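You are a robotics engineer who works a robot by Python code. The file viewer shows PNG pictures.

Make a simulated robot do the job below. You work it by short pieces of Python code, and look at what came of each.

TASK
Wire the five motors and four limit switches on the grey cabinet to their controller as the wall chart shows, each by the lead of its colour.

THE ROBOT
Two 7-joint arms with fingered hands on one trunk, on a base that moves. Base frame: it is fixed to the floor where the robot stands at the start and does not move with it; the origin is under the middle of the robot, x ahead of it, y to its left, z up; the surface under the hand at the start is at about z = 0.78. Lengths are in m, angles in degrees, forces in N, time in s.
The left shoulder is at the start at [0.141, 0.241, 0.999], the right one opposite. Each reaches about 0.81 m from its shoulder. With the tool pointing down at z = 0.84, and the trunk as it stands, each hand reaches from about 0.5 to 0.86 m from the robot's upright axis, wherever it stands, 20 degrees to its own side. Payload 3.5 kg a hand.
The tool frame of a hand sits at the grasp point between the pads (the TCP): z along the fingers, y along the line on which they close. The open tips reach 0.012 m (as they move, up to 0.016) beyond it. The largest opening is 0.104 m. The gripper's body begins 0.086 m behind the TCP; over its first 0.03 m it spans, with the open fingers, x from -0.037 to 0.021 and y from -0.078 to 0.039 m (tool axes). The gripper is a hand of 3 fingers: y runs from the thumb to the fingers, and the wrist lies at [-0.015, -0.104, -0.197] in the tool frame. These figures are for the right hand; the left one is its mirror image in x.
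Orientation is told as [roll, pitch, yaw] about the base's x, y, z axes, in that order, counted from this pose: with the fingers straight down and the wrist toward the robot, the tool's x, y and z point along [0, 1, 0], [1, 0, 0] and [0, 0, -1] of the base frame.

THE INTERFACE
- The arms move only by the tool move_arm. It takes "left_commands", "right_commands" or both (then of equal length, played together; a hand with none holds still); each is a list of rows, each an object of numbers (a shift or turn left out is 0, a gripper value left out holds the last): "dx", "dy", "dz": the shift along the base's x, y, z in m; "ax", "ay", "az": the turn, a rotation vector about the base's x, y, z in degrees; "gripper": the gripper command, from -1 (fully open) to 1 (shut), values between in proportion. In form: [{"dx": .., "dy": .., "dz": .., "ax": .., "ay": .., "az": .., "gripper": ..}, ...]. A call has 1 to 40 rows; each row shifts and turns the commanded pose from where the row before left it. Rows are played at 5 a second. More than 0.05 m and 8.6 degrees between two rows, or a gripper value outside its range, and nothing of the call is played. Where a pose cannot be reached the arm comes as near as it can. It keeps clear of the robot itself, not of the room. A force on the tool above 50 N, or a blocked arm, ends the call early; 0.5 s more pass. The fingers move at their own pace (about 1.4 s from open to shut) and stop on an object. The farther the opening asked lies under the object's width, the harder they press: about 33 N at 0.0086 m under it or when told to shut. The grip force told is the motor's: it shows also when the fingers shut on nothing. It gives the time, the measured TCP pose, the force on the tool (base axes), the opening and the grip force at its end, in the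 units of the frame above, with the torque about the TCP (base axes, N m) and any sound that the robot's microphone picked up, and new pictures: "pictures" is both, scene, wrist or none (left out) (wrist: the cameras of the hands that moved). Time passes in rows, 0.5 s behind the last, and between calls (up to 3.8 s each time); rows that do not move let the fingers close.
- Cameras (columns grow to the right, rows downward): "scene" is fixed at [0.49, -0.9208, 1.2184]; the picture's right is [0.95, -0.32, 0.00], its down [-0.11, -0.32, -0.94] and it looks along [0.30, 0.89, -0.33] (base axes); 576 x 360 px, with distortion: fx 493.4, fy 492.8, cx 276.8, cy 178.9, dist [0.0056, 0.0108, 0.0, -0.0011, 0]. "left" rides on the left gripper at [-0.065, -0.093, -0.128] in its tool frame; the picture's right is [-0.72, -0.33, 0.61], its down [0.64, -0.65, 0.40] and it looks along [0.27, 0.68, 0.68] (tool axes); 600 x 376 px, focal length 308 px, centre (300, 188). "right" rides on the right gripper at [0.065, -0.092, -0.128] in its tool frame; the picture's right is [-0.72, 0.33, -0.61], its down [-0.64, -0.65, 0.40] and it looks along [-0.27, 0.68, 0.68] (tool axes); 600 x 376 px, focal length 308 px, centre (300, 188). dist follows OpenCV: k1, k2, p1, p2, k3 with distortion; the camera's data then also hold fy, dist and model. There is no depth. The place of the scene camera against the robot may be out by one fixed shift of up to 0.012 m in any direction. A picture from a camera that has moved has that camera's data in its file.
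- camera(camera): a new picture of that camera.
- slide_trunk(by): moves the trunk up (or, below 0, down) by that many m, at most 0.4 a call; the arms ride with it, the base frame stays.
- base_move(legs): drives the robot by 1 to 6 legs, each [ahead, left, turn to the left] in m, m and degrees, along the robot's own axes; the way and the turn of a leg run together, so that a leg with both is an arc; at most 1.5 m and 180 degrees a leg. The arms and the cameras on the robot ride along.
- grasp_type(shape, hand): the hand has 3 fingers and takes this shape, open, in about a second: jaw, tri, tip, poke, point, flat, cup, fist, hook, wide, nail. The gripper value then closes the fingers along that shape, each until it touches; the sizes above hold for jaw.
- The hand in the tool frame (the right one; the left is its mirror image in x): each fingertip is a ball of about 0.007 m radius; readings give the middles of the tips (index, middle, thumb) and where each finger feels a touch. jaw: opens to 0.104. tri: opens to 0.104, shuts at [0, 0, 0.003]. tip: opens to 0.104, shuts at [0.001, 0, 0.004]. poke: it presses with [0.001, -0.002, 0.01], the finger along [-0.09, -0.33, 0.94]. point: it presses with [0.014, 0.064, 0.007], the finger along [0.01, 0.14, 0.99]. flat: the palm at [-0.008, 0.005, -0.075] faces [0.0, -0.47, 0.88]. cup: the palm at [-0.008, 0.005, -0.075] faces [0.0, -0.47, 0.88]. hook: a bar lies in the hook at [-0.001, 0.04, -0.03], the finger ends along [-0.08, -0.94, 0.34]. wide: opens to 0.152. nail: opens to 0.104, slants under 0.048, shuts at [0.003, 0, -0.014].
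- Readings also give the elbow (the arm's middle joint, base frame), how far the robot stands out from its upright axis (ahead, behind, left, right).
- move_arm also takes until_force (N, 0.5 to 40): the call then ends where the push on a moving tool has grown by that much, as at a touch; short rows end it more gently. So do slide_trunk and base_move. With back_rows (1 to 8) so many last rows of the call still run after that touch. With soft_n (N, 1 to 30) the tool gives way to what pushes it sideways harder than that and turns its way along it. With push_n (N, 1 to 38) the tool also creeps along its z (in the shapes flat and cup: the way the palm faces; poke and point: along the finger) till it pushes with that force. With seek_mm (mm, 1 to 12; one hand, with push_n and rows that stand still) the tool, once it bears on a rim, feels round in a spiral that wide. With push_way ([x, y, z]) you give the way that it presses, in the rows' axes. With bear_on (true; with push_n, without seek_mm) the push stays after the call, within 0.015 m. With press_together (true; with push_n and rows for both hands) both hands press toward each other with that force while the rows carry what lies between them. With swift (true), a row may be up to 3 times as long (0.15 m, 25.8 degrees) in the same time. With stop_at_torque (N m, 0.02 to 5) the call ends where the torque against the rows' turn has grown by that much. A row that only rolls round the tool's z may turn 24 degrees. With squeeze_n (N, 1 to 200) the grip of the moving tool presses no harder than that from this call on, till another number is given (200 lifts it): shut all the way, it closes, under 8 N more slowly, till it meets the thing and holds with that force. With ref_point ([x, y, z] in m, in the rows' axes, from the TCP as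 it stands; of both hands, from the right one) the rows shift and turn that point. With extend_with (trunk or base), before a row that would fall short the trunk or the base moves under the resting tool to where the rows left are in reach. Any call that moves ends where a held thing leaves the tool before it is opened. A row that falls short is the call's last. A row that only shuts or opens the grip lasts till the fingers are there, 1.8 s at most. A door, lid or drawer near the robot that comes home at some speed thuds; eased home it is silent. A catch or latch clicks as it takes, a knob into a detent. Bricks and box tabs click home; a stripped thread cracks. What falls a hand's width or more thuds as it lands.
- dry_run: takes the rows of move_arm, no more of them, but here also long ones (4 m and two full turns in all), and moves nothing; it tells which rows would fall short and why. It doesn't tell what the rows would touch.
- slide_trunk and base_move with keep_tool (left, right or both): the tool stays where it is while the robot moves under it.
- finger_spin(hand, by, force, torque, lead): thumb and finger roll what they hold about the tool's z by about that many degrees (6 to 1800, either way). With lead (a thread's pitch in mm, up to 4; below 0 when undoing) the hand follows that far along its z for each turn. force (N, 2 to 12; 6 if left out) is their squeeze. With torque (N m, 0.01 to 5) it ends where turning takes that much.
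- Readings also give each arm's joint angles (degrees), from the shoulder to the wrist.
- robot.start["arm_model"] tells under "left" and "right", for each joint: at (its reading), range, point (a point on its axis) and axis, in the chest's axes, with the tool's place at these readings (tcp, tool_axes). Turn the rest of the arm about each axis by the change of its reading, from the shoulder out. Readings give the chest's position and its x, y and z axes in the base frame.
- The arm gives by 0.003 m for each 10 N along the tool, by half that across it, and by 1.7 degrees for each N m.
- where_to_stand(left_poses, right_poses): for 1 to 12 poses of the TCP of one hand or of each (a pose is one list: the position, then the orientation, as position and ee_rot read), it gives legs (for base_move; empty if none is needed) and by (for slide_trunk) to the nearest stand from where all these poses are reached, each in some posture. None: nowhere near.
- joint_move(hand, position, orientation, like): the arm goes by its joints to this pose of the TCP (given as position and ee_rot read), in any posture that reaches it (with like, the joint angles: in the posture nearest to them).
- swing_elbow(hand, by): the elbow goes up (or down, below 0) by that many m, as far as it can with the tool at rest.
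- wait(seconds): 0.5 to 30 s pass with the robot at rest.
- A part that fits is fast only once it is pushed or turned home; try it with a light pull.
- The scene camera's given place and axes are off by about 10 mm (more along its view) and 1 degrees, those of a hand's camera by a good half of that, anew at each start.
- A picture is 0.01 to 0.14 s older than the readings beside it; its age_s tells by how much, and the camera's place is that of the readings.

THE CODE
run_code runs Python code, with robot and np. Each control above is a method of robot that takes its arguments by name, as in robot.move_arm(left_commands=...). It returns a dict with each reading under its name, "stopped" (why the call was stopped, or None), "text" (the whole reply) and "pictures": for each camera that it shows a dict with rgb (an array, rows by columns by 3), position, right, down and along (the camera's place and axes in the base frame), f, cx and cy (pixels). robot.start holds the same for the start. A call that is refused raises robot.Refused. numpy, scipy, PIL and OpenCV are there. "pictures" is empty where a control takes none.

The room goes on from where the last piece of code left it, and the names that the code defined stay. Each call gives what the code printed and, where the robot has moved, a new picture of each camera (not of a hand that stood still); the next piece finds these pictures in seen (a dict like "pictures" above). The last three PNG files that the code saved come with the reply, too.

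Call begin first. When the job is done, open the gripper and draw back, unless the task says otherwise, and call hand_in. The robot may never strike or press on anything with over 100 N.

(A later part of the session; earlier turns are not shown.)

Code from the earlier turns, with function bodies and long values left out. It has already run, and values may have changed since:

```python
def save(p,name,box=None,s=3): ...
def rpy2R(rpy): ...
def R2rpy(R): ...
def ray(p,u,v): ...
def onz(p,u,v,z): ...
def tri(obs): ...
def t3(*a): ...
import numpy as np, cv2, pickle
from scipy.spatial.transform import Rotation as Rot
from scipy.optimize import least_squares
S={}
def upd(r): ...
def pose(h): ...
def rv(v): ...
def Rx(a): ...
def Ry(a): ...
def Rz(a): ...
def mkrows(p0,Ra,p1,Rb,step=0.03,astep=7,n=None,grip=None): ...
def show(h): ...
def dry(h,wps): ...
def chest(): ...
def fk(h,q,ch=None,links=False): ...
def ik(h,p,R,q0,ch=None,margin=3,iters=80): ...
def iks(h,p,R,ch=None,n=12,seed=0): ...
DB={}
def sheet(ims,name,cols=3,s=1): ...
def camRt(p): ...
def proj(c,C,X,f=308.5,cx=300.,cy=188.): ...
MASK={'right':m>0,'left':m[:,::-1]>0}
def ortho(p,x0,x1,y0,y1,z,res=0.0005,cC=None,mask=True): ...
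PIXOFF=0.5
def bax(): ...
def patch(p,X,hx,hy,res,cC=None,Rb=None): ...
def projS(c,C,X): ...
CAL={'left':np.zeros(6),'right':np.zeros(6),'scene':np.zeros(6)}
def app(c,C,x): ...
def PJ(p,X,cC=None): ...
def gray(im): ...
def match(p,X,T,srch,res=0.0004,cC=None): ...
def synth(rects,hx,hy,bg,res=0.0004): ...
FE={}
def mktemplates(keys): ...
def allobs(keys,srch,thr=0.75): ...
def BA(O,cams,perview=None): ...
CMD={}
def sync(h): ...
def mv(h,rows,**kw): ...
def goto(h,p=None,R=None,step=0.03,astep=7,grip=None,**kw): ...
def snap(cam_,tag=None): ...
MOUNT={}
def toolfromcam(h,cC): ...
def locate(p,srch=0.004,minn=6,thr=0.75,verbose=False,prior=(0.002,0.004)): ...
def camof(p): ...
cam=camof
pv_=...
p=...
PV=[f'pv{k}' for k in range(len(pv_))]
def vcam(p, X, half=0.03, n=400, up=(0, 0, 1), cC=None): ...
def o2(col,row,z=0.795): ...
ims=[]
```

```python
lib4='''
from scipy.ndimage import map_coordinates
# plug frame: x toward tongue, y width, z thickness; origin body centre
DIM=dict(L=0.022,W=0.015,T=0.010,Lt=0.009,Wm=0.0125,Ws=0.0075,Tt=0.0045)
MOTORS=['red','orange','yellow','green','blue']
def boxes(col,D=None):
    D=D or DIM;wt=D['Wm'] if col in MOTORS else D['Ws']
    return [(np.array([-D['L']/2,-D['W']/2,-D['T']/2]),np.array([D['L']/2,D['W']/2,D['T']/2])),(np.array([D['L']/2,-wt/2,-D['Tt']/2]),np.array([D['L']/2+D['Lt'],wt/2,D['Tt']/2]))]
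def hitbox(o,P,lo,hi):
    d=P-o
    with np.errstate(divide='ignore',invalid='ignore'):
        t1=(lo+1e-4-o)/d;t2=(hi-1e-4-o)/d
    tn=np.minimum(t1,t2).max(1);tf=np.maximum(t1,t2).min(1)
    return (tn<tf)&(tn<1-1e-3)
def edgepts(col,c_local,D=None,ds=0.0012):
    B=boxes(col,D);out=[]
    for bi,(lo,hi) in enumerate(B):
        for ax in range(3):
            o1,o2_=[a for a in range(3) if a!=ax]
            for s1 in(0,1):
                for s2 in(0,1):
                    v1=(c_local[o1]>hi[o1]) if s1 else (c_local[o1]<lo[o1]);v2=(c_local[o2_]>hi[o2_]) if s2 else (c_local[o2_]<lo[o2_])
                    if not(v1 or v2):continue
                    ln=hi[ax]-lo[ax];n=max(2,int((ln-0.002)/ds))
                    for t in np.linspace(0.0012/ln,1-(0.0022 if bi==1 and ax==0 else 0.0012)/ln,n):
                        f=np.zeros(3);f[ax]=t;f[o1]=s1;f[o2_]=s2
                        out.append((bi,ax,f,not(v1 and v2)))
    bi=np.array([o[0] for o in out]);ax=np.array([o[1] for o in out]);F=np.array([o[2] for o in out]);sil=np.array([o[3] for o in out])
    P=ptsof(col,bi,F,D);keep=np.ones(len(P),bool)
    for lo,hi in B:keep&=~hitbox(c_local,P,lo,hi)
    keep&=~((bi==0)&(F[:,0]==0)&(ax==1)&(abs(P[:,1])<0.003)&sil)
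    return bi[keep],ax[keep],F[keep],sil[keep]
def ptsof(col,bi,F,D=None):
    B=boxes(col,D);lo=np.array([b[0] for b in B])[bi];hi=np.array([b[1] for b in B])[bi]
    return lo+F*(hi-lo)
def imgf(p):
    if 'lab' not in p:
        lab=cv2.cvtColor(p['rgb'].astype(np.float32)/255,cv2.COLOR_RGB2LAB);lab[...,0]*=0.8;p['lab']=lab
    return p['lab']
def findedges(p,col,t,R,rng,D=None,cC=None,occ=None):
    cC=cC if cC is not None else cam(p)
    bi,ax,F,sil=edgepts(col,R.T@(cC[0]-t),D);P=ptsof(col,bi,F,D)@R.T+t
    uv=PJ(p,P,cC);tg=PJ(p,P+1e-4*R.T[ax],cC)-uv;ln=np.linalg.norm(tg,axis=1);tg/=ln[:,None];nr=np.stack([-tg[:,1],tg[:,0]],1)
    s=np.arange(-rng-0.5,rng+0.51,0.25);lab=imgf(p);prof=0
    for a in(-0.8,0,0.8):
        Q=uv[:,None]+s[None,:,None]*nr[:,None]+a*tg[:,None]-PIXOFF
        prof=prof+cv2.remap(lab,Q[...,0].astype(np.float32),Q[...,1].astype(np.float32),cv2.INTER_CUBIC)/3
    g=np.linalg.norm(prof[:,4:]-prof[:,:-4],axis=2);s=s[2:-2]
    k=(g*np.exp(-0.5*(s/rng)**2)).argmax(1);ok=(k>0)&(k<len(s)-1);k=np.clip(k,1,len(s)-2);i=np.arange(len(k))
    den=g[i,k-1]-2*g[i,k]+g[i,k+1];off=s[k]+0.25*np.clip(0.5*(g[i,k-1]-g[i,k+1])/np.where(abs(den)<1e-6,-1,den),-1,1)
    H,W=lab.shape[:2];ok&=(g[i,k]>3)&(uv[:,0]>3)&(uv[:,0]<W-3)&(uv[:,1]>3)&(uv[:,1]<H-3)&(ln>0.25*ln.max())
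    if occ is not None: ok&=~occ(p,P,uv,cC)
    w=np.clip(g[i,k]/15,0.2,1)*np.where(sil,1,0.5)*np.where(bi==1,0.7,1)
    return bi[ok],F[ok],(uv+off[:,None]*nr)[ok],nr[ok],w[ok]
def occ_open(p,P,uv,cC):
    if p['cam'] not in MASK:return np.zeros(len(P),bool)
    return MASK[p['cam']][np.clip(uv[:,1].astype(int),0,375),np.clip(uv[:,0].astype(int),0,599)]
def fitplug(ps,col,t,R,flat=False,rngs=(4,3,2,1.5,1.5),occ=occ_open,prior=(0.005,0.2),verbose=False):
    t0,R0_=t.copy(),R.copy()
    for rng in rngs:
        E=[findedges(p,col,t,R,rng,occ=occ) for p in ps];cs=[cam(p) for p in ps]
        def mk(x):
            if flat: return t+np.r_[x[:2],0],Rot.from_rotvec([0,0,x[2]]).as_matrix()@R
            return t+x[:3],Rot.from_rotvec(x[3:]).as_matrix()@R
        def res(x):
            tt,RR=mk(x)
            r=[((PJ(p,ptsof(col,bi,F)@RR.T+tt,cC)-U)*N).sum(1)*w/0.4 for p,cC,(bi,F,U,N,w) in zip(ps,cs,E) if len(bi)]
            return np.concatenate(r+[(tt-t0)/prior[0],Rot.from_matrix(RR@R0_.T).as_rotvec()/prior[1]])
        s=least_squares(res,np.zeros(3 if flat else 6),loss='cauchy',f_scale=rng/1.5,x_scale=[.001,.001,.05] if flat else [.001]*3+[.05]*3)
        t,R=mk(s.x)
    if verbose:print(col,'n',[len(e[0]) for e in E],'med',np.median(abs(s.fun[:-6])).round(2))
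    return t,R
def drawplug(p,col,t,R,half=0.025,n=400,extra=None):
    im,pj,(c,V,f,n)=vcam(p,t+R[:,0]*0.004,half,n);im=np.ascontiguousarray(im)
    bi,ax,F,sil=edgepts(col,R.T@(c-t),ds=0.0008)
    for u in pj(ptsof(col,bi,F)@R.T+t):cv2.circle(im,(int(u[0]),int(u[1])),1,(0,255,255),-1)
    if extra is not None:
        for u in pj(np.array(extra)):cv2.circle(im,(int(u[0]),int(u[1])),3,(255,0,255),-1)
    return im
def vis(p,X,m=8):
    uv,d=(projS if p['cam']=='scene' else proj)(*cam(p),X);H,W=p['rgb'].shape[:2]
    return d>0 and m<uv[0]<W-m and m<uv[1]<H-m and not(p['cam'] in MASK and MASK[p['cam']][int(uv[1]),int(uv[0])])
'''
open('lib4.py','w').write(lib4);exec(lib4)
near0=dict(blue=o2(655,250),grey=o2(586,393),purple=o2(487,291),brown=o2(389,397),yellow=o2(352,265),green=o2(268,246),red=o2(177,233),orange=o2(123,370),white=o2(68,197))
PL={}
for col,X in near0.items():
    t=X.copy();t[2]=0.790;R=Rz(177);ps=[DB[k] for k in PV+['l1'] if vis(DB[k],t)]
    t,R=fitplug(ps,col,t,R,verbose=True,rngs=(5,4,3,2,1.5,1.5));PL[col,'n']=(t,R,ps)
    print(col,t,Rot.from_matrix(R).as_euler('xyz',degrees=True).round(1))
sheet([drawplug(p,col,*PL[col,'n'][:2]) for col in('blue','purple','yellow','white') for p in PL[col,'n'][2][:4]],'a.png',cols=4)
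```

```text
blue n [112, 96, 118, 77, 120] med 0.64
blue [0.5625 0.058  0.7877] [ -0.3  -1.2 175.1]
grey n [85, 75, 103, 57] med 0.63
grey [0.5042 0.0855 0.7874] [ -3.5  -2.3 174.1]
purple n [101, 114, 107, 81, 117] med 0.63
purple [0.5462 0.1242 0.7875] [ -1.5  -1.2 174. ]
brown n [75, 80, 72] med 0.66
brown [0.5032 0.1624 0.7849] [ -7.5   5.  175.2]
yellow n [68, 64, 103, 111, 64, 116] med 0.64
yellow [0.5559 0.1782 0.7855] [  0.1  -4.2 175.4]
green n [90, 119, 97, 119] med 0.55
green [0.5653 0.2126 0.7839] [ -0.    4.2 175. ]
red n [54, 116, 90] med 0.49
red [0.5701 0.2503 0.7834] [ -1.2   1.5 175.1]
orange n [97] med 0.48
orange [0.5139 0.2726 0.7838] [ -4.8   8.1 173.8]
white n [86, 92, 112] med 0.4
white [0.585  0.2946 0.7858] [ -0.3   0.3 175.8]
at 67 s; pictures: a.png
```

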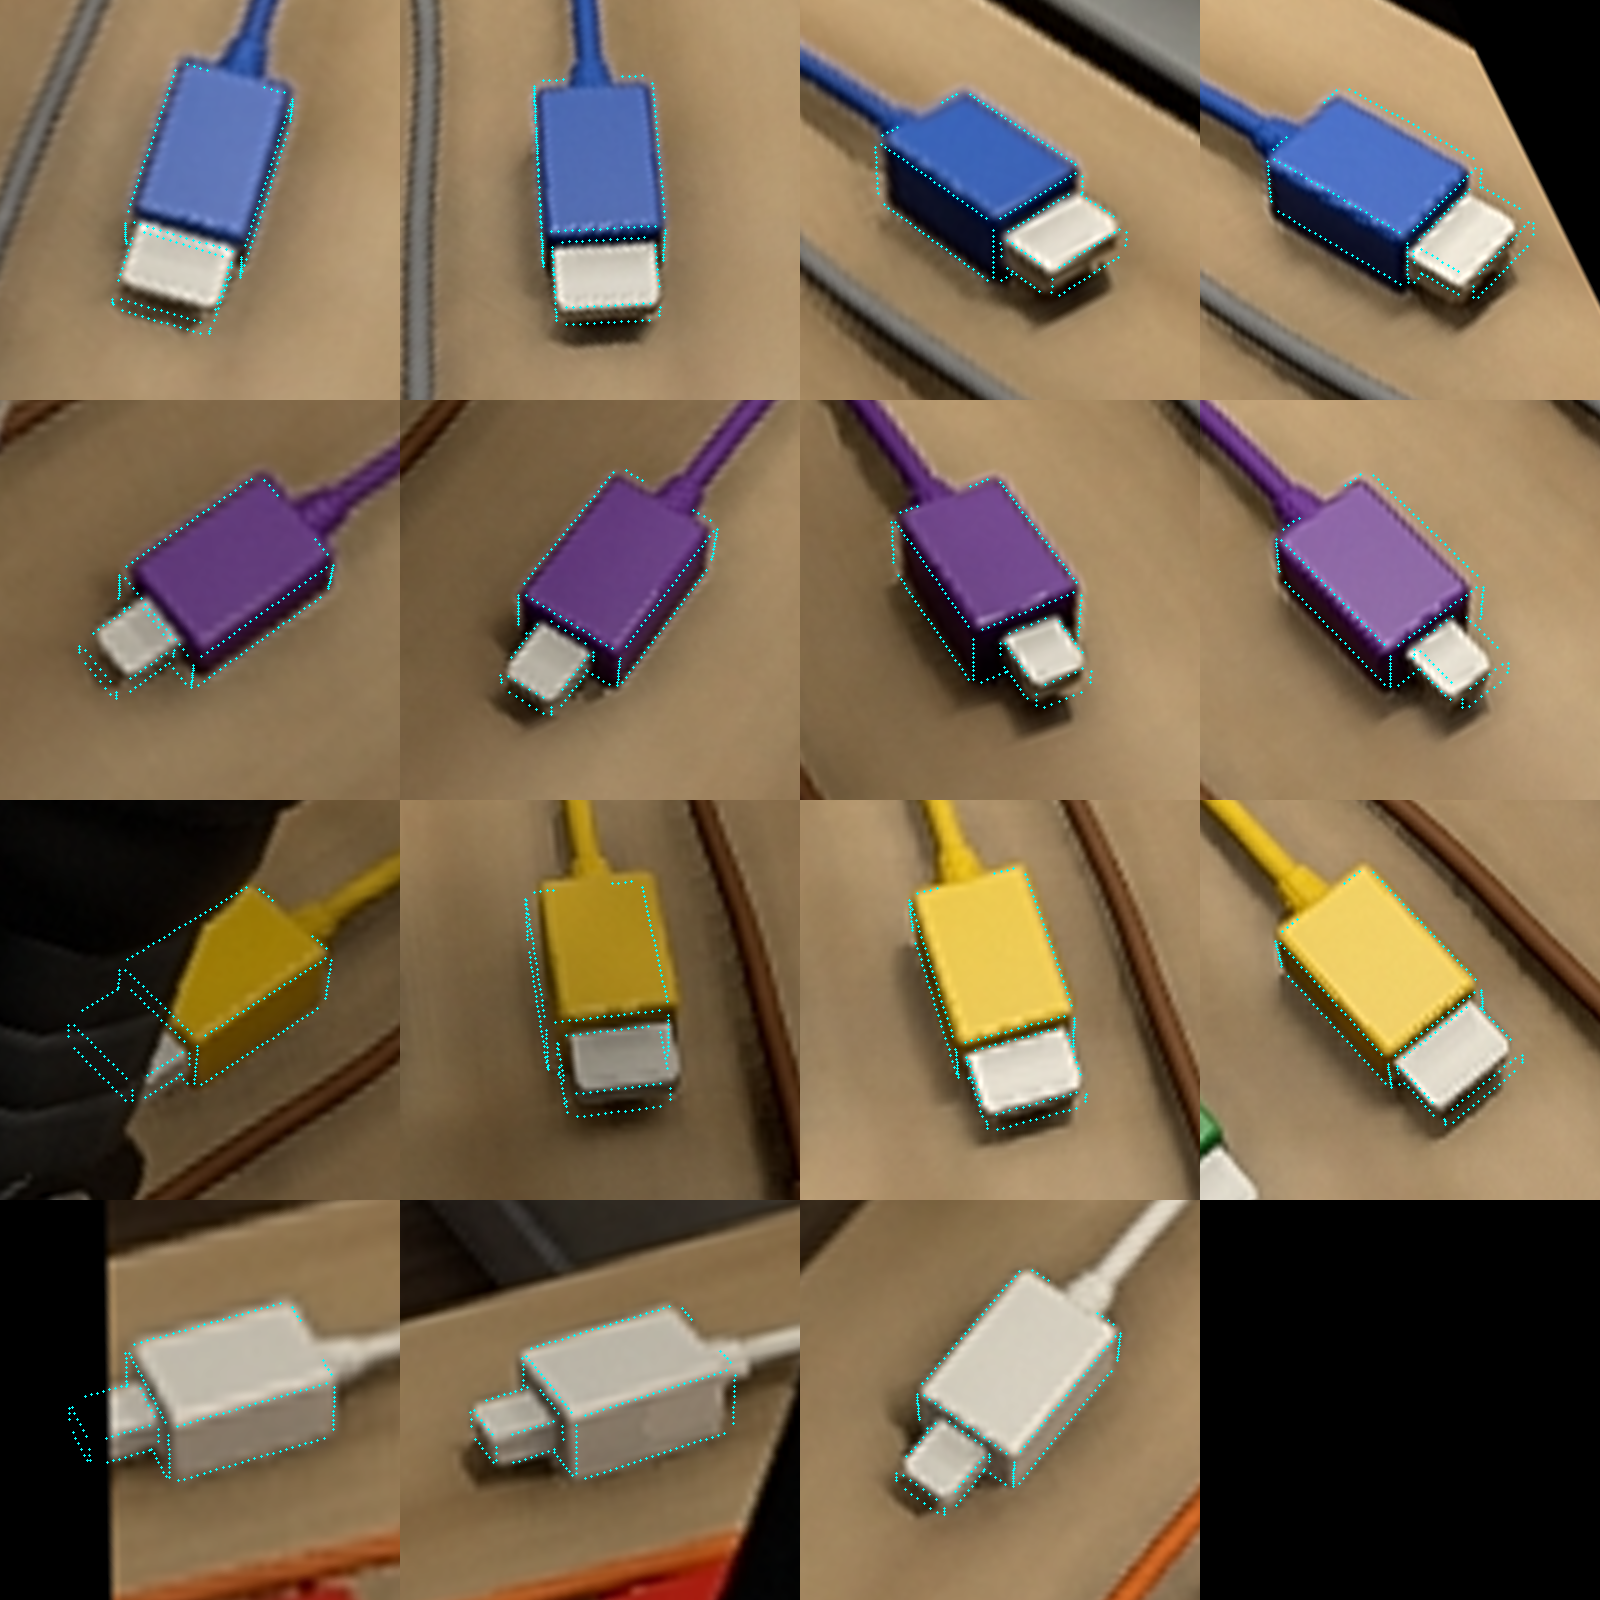

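```python
cols=list(near0)
KEYS=PV+['l1']
ZP=0.786
PP={}
for col in cols:
    t=PL[col,'n'][0].copy();t[2]=ZP;PP[col,'n']=(t,Rz(175))
# far plugs from pv7 / pv6 pixels
farpx=dict(blue=(552,15),grey=(580,48),purple=(512,63),brown=(494,120),yellow=(442,111),green=(413,131),red=(384,153),orange=(386,196),white=(346,175))
def onzc(p,u,v,z):
    c,C=cam(p);d=C@np.array([(u-300)/308.5,(v-188)/308.5,1]) if p['cam']!='scene' else C@np.array([(u-276.8)/493.4,(v-178.9)/492.8,1]);return c+d*(z-c[2])/d[2]
for col in cols:
    t=onzc(DB['pv7'],*farpx[col],ZP+0.002);t[2]=ZP
    ps=[DB[k] for k in('pv5','pv6','pv7') if vis(DB[k],t)]
    PP[col,'f']=fitplug(ps,col,t,Rz(-5),flat=True)
dk=list(DIM)
for rng in(3,2,1.5,1.2):
    items=list(PP);E=[]
    for i,it in enumerate(items):
        t,R=PP[it]
        for j,k in enumerate(KEYS):
            if vis(DB[k],t) and np.linalg.norm(cam(DB[k])[0]-t)<0.42:
                e=findedges(DB[k],it[0],t,R,rng,occ=occ_open)
                if len(e[0]):E.append((i,j,e))
    cs=[cam(DB[k]) for k in KEYS]
    def un(x):
        D={k:DIM[k]+x[i] for i,k in enumerate(dk)};z=ZP+x[7];a=x[8:8+54].reshape(-1,3);b=x[62:].reshape(-1,6)
        return D,z,[(np.r_[PP[it][0][:2]+a[i,:2],z],Rot.from_rotvec([0,0,a[i,2]]).as_matrix()@PP[it][1]) for i,it in enumerate(items)],[app(*cs[j],b[j]) for j in range(len(KEYS))],b
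    def res(x):
        D,z,P_,C_,b=un(x)
        r=[((PJ(DB[KEYS[j]],ptsof(items[i][0],bi,F,D)@P_[i][1].T+P_[i][0],C_[j])-U)*N).sum(1)*w/0.6 for i,j,(bi,F,U,N,w) in E]
        return np.concatenate(r+[(b/np.array([.0004]*3+[.0008]*3)).ravel()])
    s=least_squares(res,np.zeros(62+6*len(KEYS)),loss='cauchy',f_scale=1.5,x_scale=0.001,max_nfev=8)
    D,ZP,P_,C_,b=un(s.x);DIM.update(D)
    for it,v in zip(items,P_):PP[it]=v
    for k,c in zip(KEYS,C_):DB[k]['cC']=c
    print({k:round(v*1000,2) for k,v in DIM.items()},ZP,np.median(abs(s.fun)))
for it,(t,R) in PP.items():print(it,t,Rot.from_matrix(R).as_euler('xyz',degrees=True)[2].round(1))
sheet([drawplug(DB['pv7'],col,*PP[col,'f']) for col in cols]+[drawplug(DB['pv3'],col,*PP[col,'n']) for col in('blue','purple','yellow')],'a.png',cols=4)
```

```text
{'L': np.float64(21.56), 'W': np.float64(14.49), 'T': np.float64(10.54), 'Lt': np.float64(7.91), 'Wm': np.float64(12.16), 'Ws': np.float64(7.03), 'Tt': np.float64(3.5)} 0.7854653456110171 0.3002829252224314
{'L': np.float64(21.39), 'W': np.float64(14.4), 'T': np.float64(10.75), 'Lt': np.float64(7.72), 'Wm': np.float64(12.23), 'Ws': np.float64(6.98), 'Tt': np.float64(3.0)} 0.7853767291854689 0.29349855861531987
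{'L': np.float64(21.32), 'W': np.float64(14.41), 'T': np.float64(10.76), 'Lt': np.float64(7.7), 'Wm': np.float64(12.27), 'Ws': np.float64(7.06), 'Tt': np.float64(2.56)} 0.7853633501510798 0.2672936136661632
{'L': np.float64(21.24), 'W': np.float64(14.44), 'T': np.float64(10.78), 'Lt': np.float64(7.75), 'Wm': np.float64(12.3), 'Ws': np.float64(7.16), 'Tt': np.float64(2.16)} 0.7853324286762371 0.24684115223855724
('blue', 'n') [0.564  0.0578 0.7853] 175.7
('grey', 'n') [0.5051 0.0858 0.7853] 175.1
('purple', 'n') [0.5473 0.1245 0.7853] 173.7
('brown', 'n') [0.503  0.1629 0.7853] 175.9
('yellow', 'n') [0.5563 0.1778 0.7853] 175.1
('green', 'n') [0.5646 0.2127 0.7853] 175.2
('red', 'n') [0.5693 0.2501 0.7853] 175.0
('orange', 'n') [0.5128 0.2726 0.7853] 174.8
('white', 'n') [0.5849 0.2945 0.7853] 175.2
('blue', 'f') [0.9548 0.0262 0.7853] -5.3
('grey', 'f') [0.8962 0.0553 0.7853] -4.7
('purple', 'f') [0.937  0.0807 0.7853] -6.6
('brown', 'f') [0.8941 0.1326 0.7853] -4.5
('yellow', 'f') [0.9471 0.1477 0.7853] -4.8
('green', 'f') [0.9554 0.1803 0.7853] -4.7
('red', 'f') [0.96   0.2163 0.7853] -4.5
('orange', 'f') [0.9039 0.2411 0.7853] -4.3
('white', 'f') [0.9773 0.2649 0.7853] -2.9
at 67 s; pictures: a.png
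```

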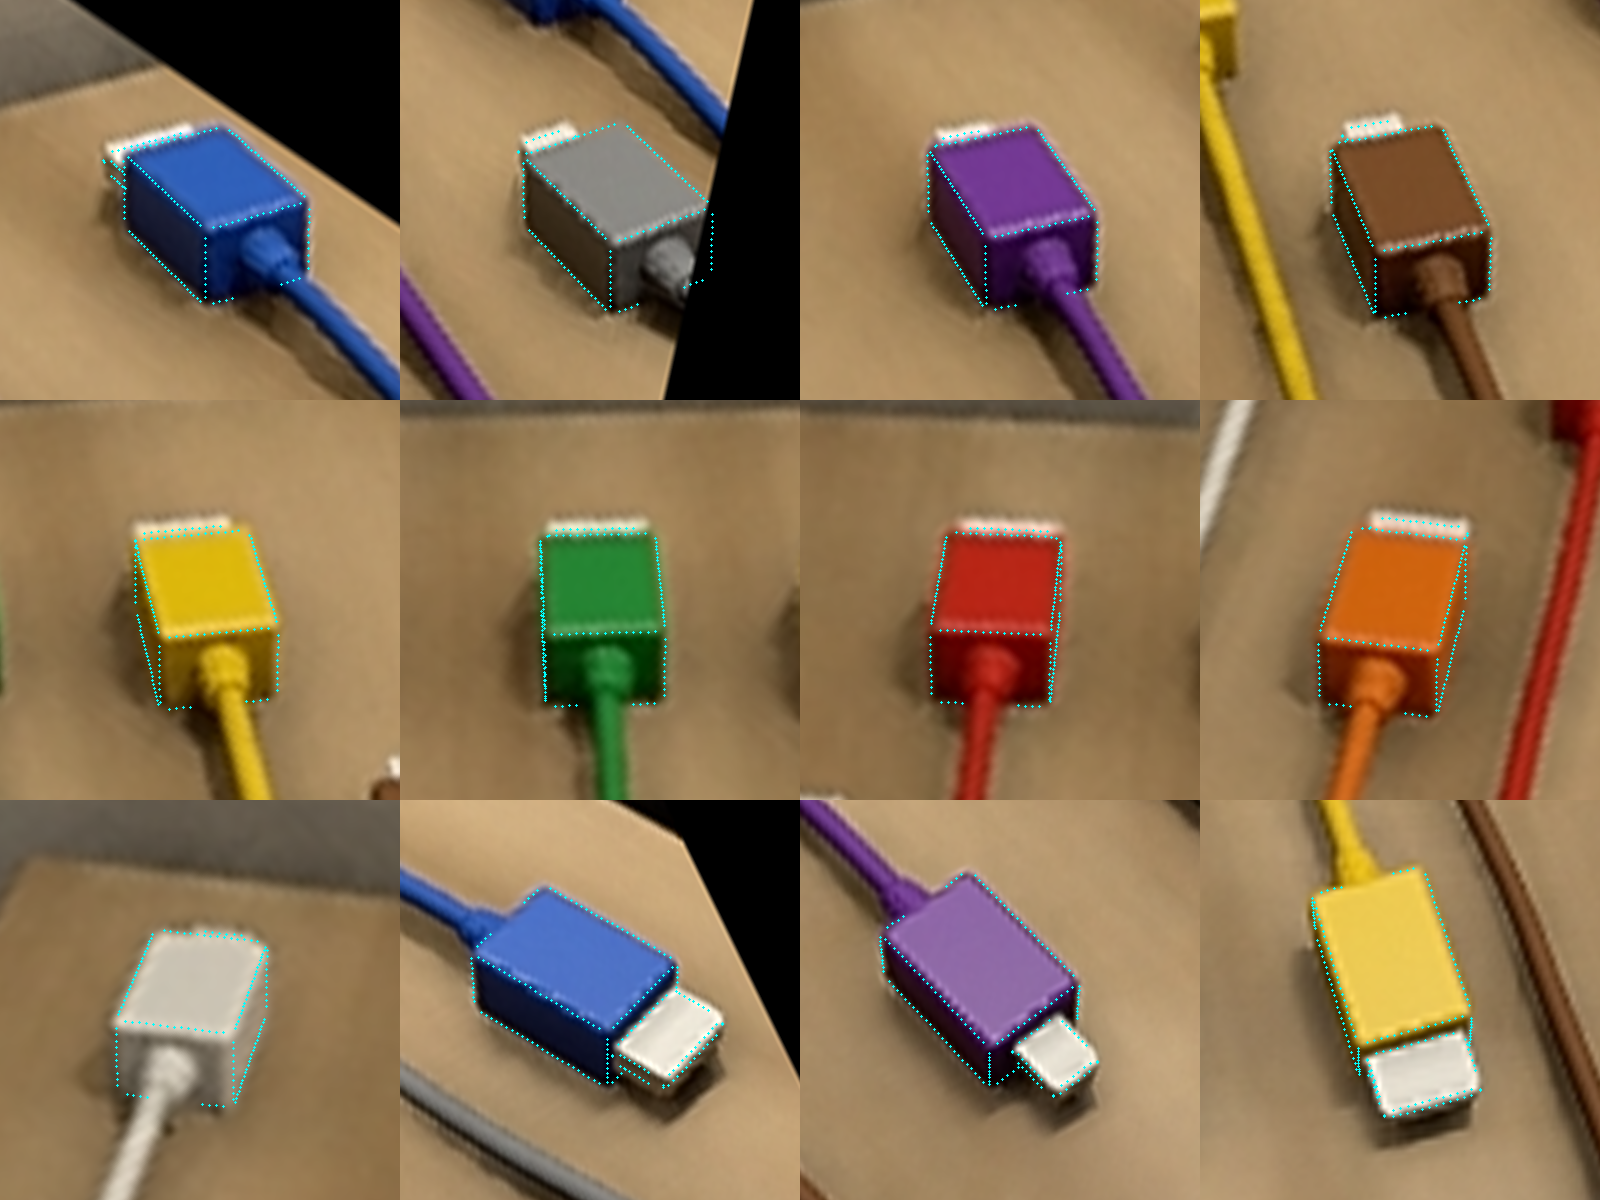

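```python
DIM.update(L=0.0214,W=0.0145,T=0.0107,Lt=0.008,Wm=0.0123,Ws=0.0072,Tt=0.0042)
goto('left',[0.55,0.20,0.98],rpy2R([0,0,0]))
goto('right',[0.60,-0.50,1.02],rpy2R([0,0,0]))
def grip(h,g,n=2,**kw):
    return mv(h,[dict(gripper=float(g))]+[dict() for _ in range(n-1)],**kw)
ims=[]
for shp in('tip','nail','tri'):
    r=upd(robot.grasp_type(shape=shp,hand='right'))
    for g in(0.0,0.5,0.72,1):
        grip('right',g,5);print(shp,g,S['right_finger_gap'],S['right_fingertips'],S['right_grasp_force'])
        if g in(0.5,0.72):
            ims.append(vcam(snap('scene'),CMD['right'][0]+[0,0,0.035],0.075,440)[0]);ims.append(cv2.resize(snap('right')['rgb'][130:350,190:410],(440,440),interpolation=cv2.INTER_CUBIC))
sheet(ims,'a.png',cols=4)
print(r['text'])
```

```text
tip 0.0 0.0505 [[0.0001, 0.0329, 0.0045], [-0.0094, -0.0037, -0.0476], [0.0003, -0.0323, 0.0032]] 0.0
tip 0.5 0.0249 [[0.0006, 0.0185, 0.004], [-0.0094, -0.0037, -0.0476], [0.0005, -0.0201, 0.0027]] 0.0
tip 0.72 0.0143 [[0.0002, 0.0141, 0.0042], [-0.0094, -0.0037, -0.0476], [0.0005, -0.0147, 0.0019]] 0.0
tip 1 0.0 [[0.0045, -0.0126, -0.0019], [-0.0091, -0.0018, -0.0541], [-0.0074, 0.0073, -0.0026]] 33.4
nail 0.0 0.0525 [[0.0011, 0.0331, -0.0105], [-0.0087, -0.0042, -0.0471], [0.0003, -0.0343, -0.012]] 0.1
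nail 0.5 0.0265 [[0.0019, 0.02, -0.0141], [-0.0087, -0.0042, -0.0471], [0.0024, -0.0213, -0.0147]] 0.1
nail 0.72 0.0146 [[0.0027, 0.0143, -0.014], [-0.0087, -0.0042, -0.0471], [0.0024, -0.0153, -0.0152]] 0.2
nail 1 0.0 [[0.0041, 0.0031, -0.0141], [-0.0088, -0.0042, -0.0558], [0.0025, -0.0066, -0.016]] 32.7
tri 0.0 0.0515 [[0.0091, 0.0326, 0.0046], [-0.0085, 0.0334, 0.0039], [0.0001, -0.0335, 0.0029]] 0.1
tri 0.5 0.025 [[0.0084, 0.02, 0.0034], [-0.0094, 0.0198, 0.0037], [0.0, -0.0213, 0.0032]] 0.1
tri 0.72 0.0151 [[0.0082, 0.0139, 0.0044], [-0.0085, 0.0139, 0.005], [0.0002, -0.0147, 0.0033]] 0.0
tri 1 0.0 [[0.0087, 0.0024, 0.0042], [-0.0103, -0.0006, 0.0027], [0.0004, 0.0006, 0.0016]] 32.9
time_s: 89.0
left_position: [0.5505, 0.2029, 0.9789]
left_ee_rot: [0.1, -0.1, 0.3]
left_contact_force: [-1.3, 0.7, -0.7]
left_torque: [0.0, 0.01, 0.03]
left_finger_gap: 0.1038
left_grasp_force: 0.1
left_shape: jaw
left_fingertips: [[-0.0058, 0.0578, 0.0029], [0.0114, 0.058, 0.0039], [-0.0001, -0.059, 0.0018]]
left_joint angles: [139.8, 51.8, -90.5, 117.3, 83.3, -86.9, 66.0]
left_elbow: [0.3209, 0.4582, 1.1071]
right_position: [0.6004, -0.4971, 1.0176]
right_ee_rot: [0.1, 0.1, 0.1]
right_contact_force: [0.7, -1.1, 0.5]
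right_torque: [0.03, 0.03, 0.02]
right_finger_gap: 0.0963
right_grasp_force: 0.1
right_shape: tri
right_fingertips: [[0.0079, 0.0544, 0.0037], [-0.0081, 0.055, 0.0039], [-0.0007, -0.0547, 0.0037]]
right_joint angles: [121.9, 67.2, -62.6, 74.7, 80.0, -91.7, 5.0]
right_elbow: [0.2731, -0.5097, 1.0458]
trunk travel left (down, up): [-0.1, 0.654]
robot x, y, heading: [-0.0023, 0.003, -0.3]
stands out: [0.675, 0.24, 0.521, 0.581]
chest position: [0.1209, -0.0001, 1.0081]
chest axes: [[0.9416, 0.0, -0.3368], [0.0, 1.0, 0.0], [0.3368, 0.0, 0.9416]]
at 97 s; pictures: scene, right, left, a.png
```

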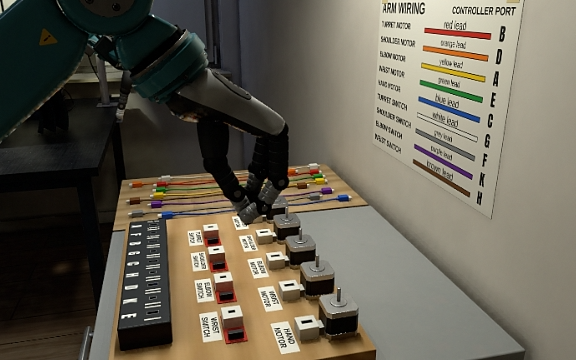

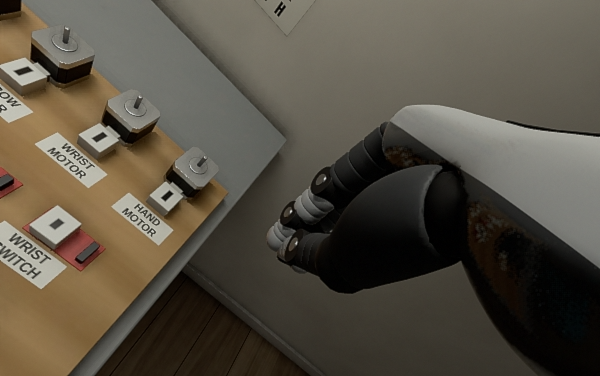

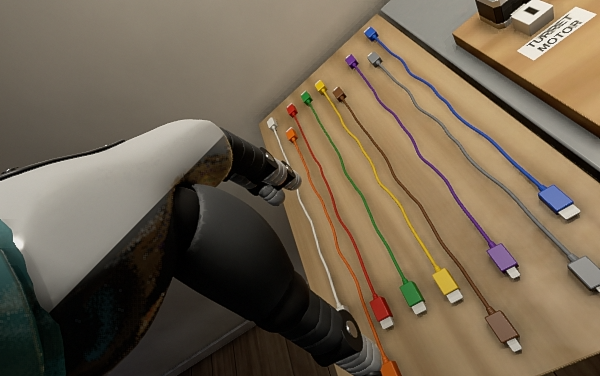

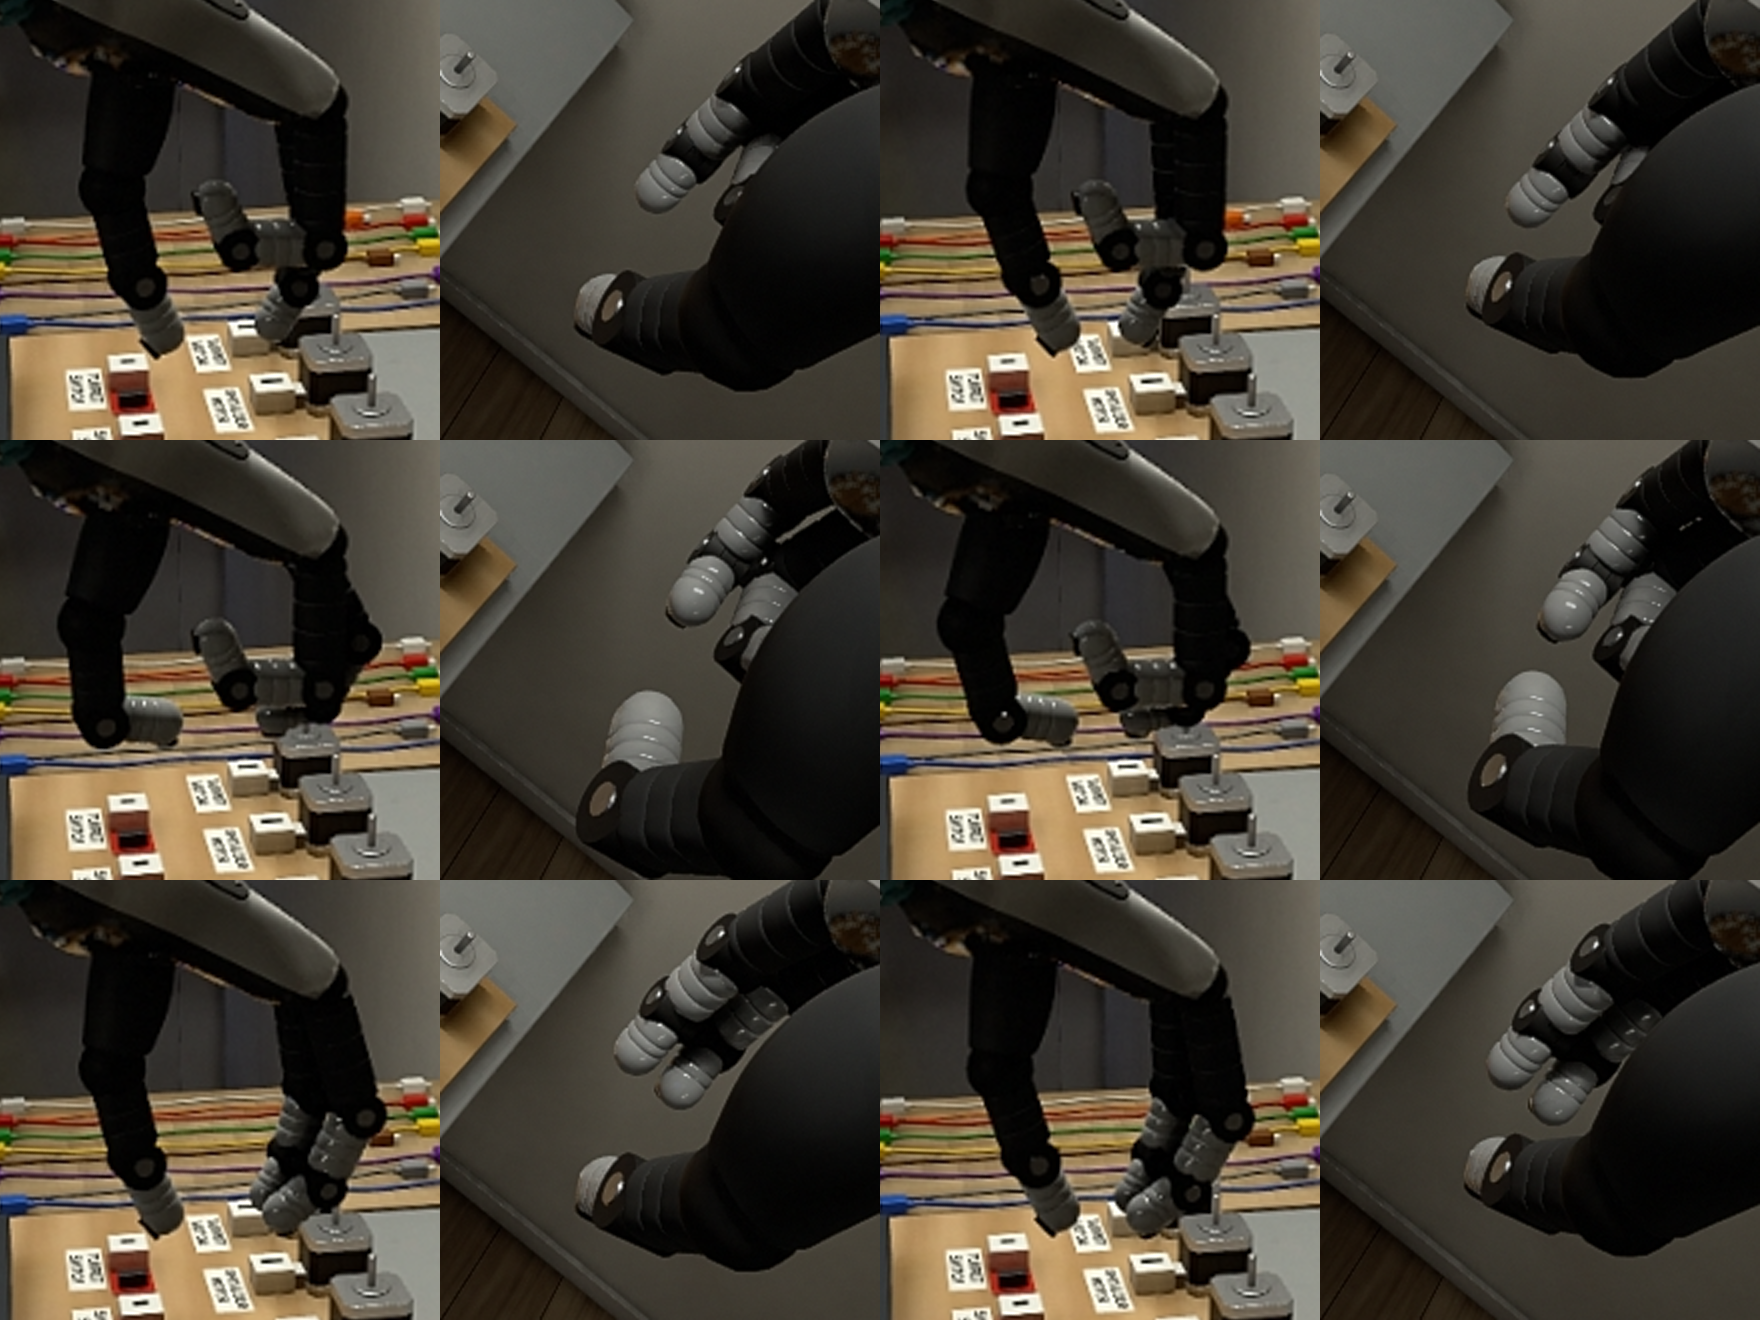

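```python
upd(robot.grasp_type(shape='tip',hand='right'))
ex,ey=bax()[:,0],bax()[:,1];ez=np.array([0,0,1.])
def bpatch(k,X,z,hx=0.05,hy=0.04,res=0.0002,grid=True):
    X=np.r_[X[:2],z];im=np.ascontiguousarray(patch(DB[k],X,hx,hy,res)[0])
    if grid:
        for a in np.arange(-hx,hx+1e-6,0.01):
            r=int(round((hx-a)/res));cv2.line(im,(0,r),(12,r),(0,255,255),1);cv2.line(im,(im.shape[1]//2-3,r),(im.shape[1]//2+3,r),(255,0,0),1)
    return im
X=FE['sm1']['X']+0.02*ex
sheet([bpatch(k,X,z) for z in(0.821,0.843,0.847) for k in('rv5','rv6','rv7','lv5')],'a.png',cols=4)
sheet([vcam(DB[k],FE[n]['X']+0.02*ex+0.01*ez,0.05,600)[0] for k,n in(('s0','sm4'),('lv6','sm0'),('rv7','sm2'),('s0','ss3'))],'b.png',cols=2)
```

```text
at 100 s; pictures: scene, right, a.png, b.png
```

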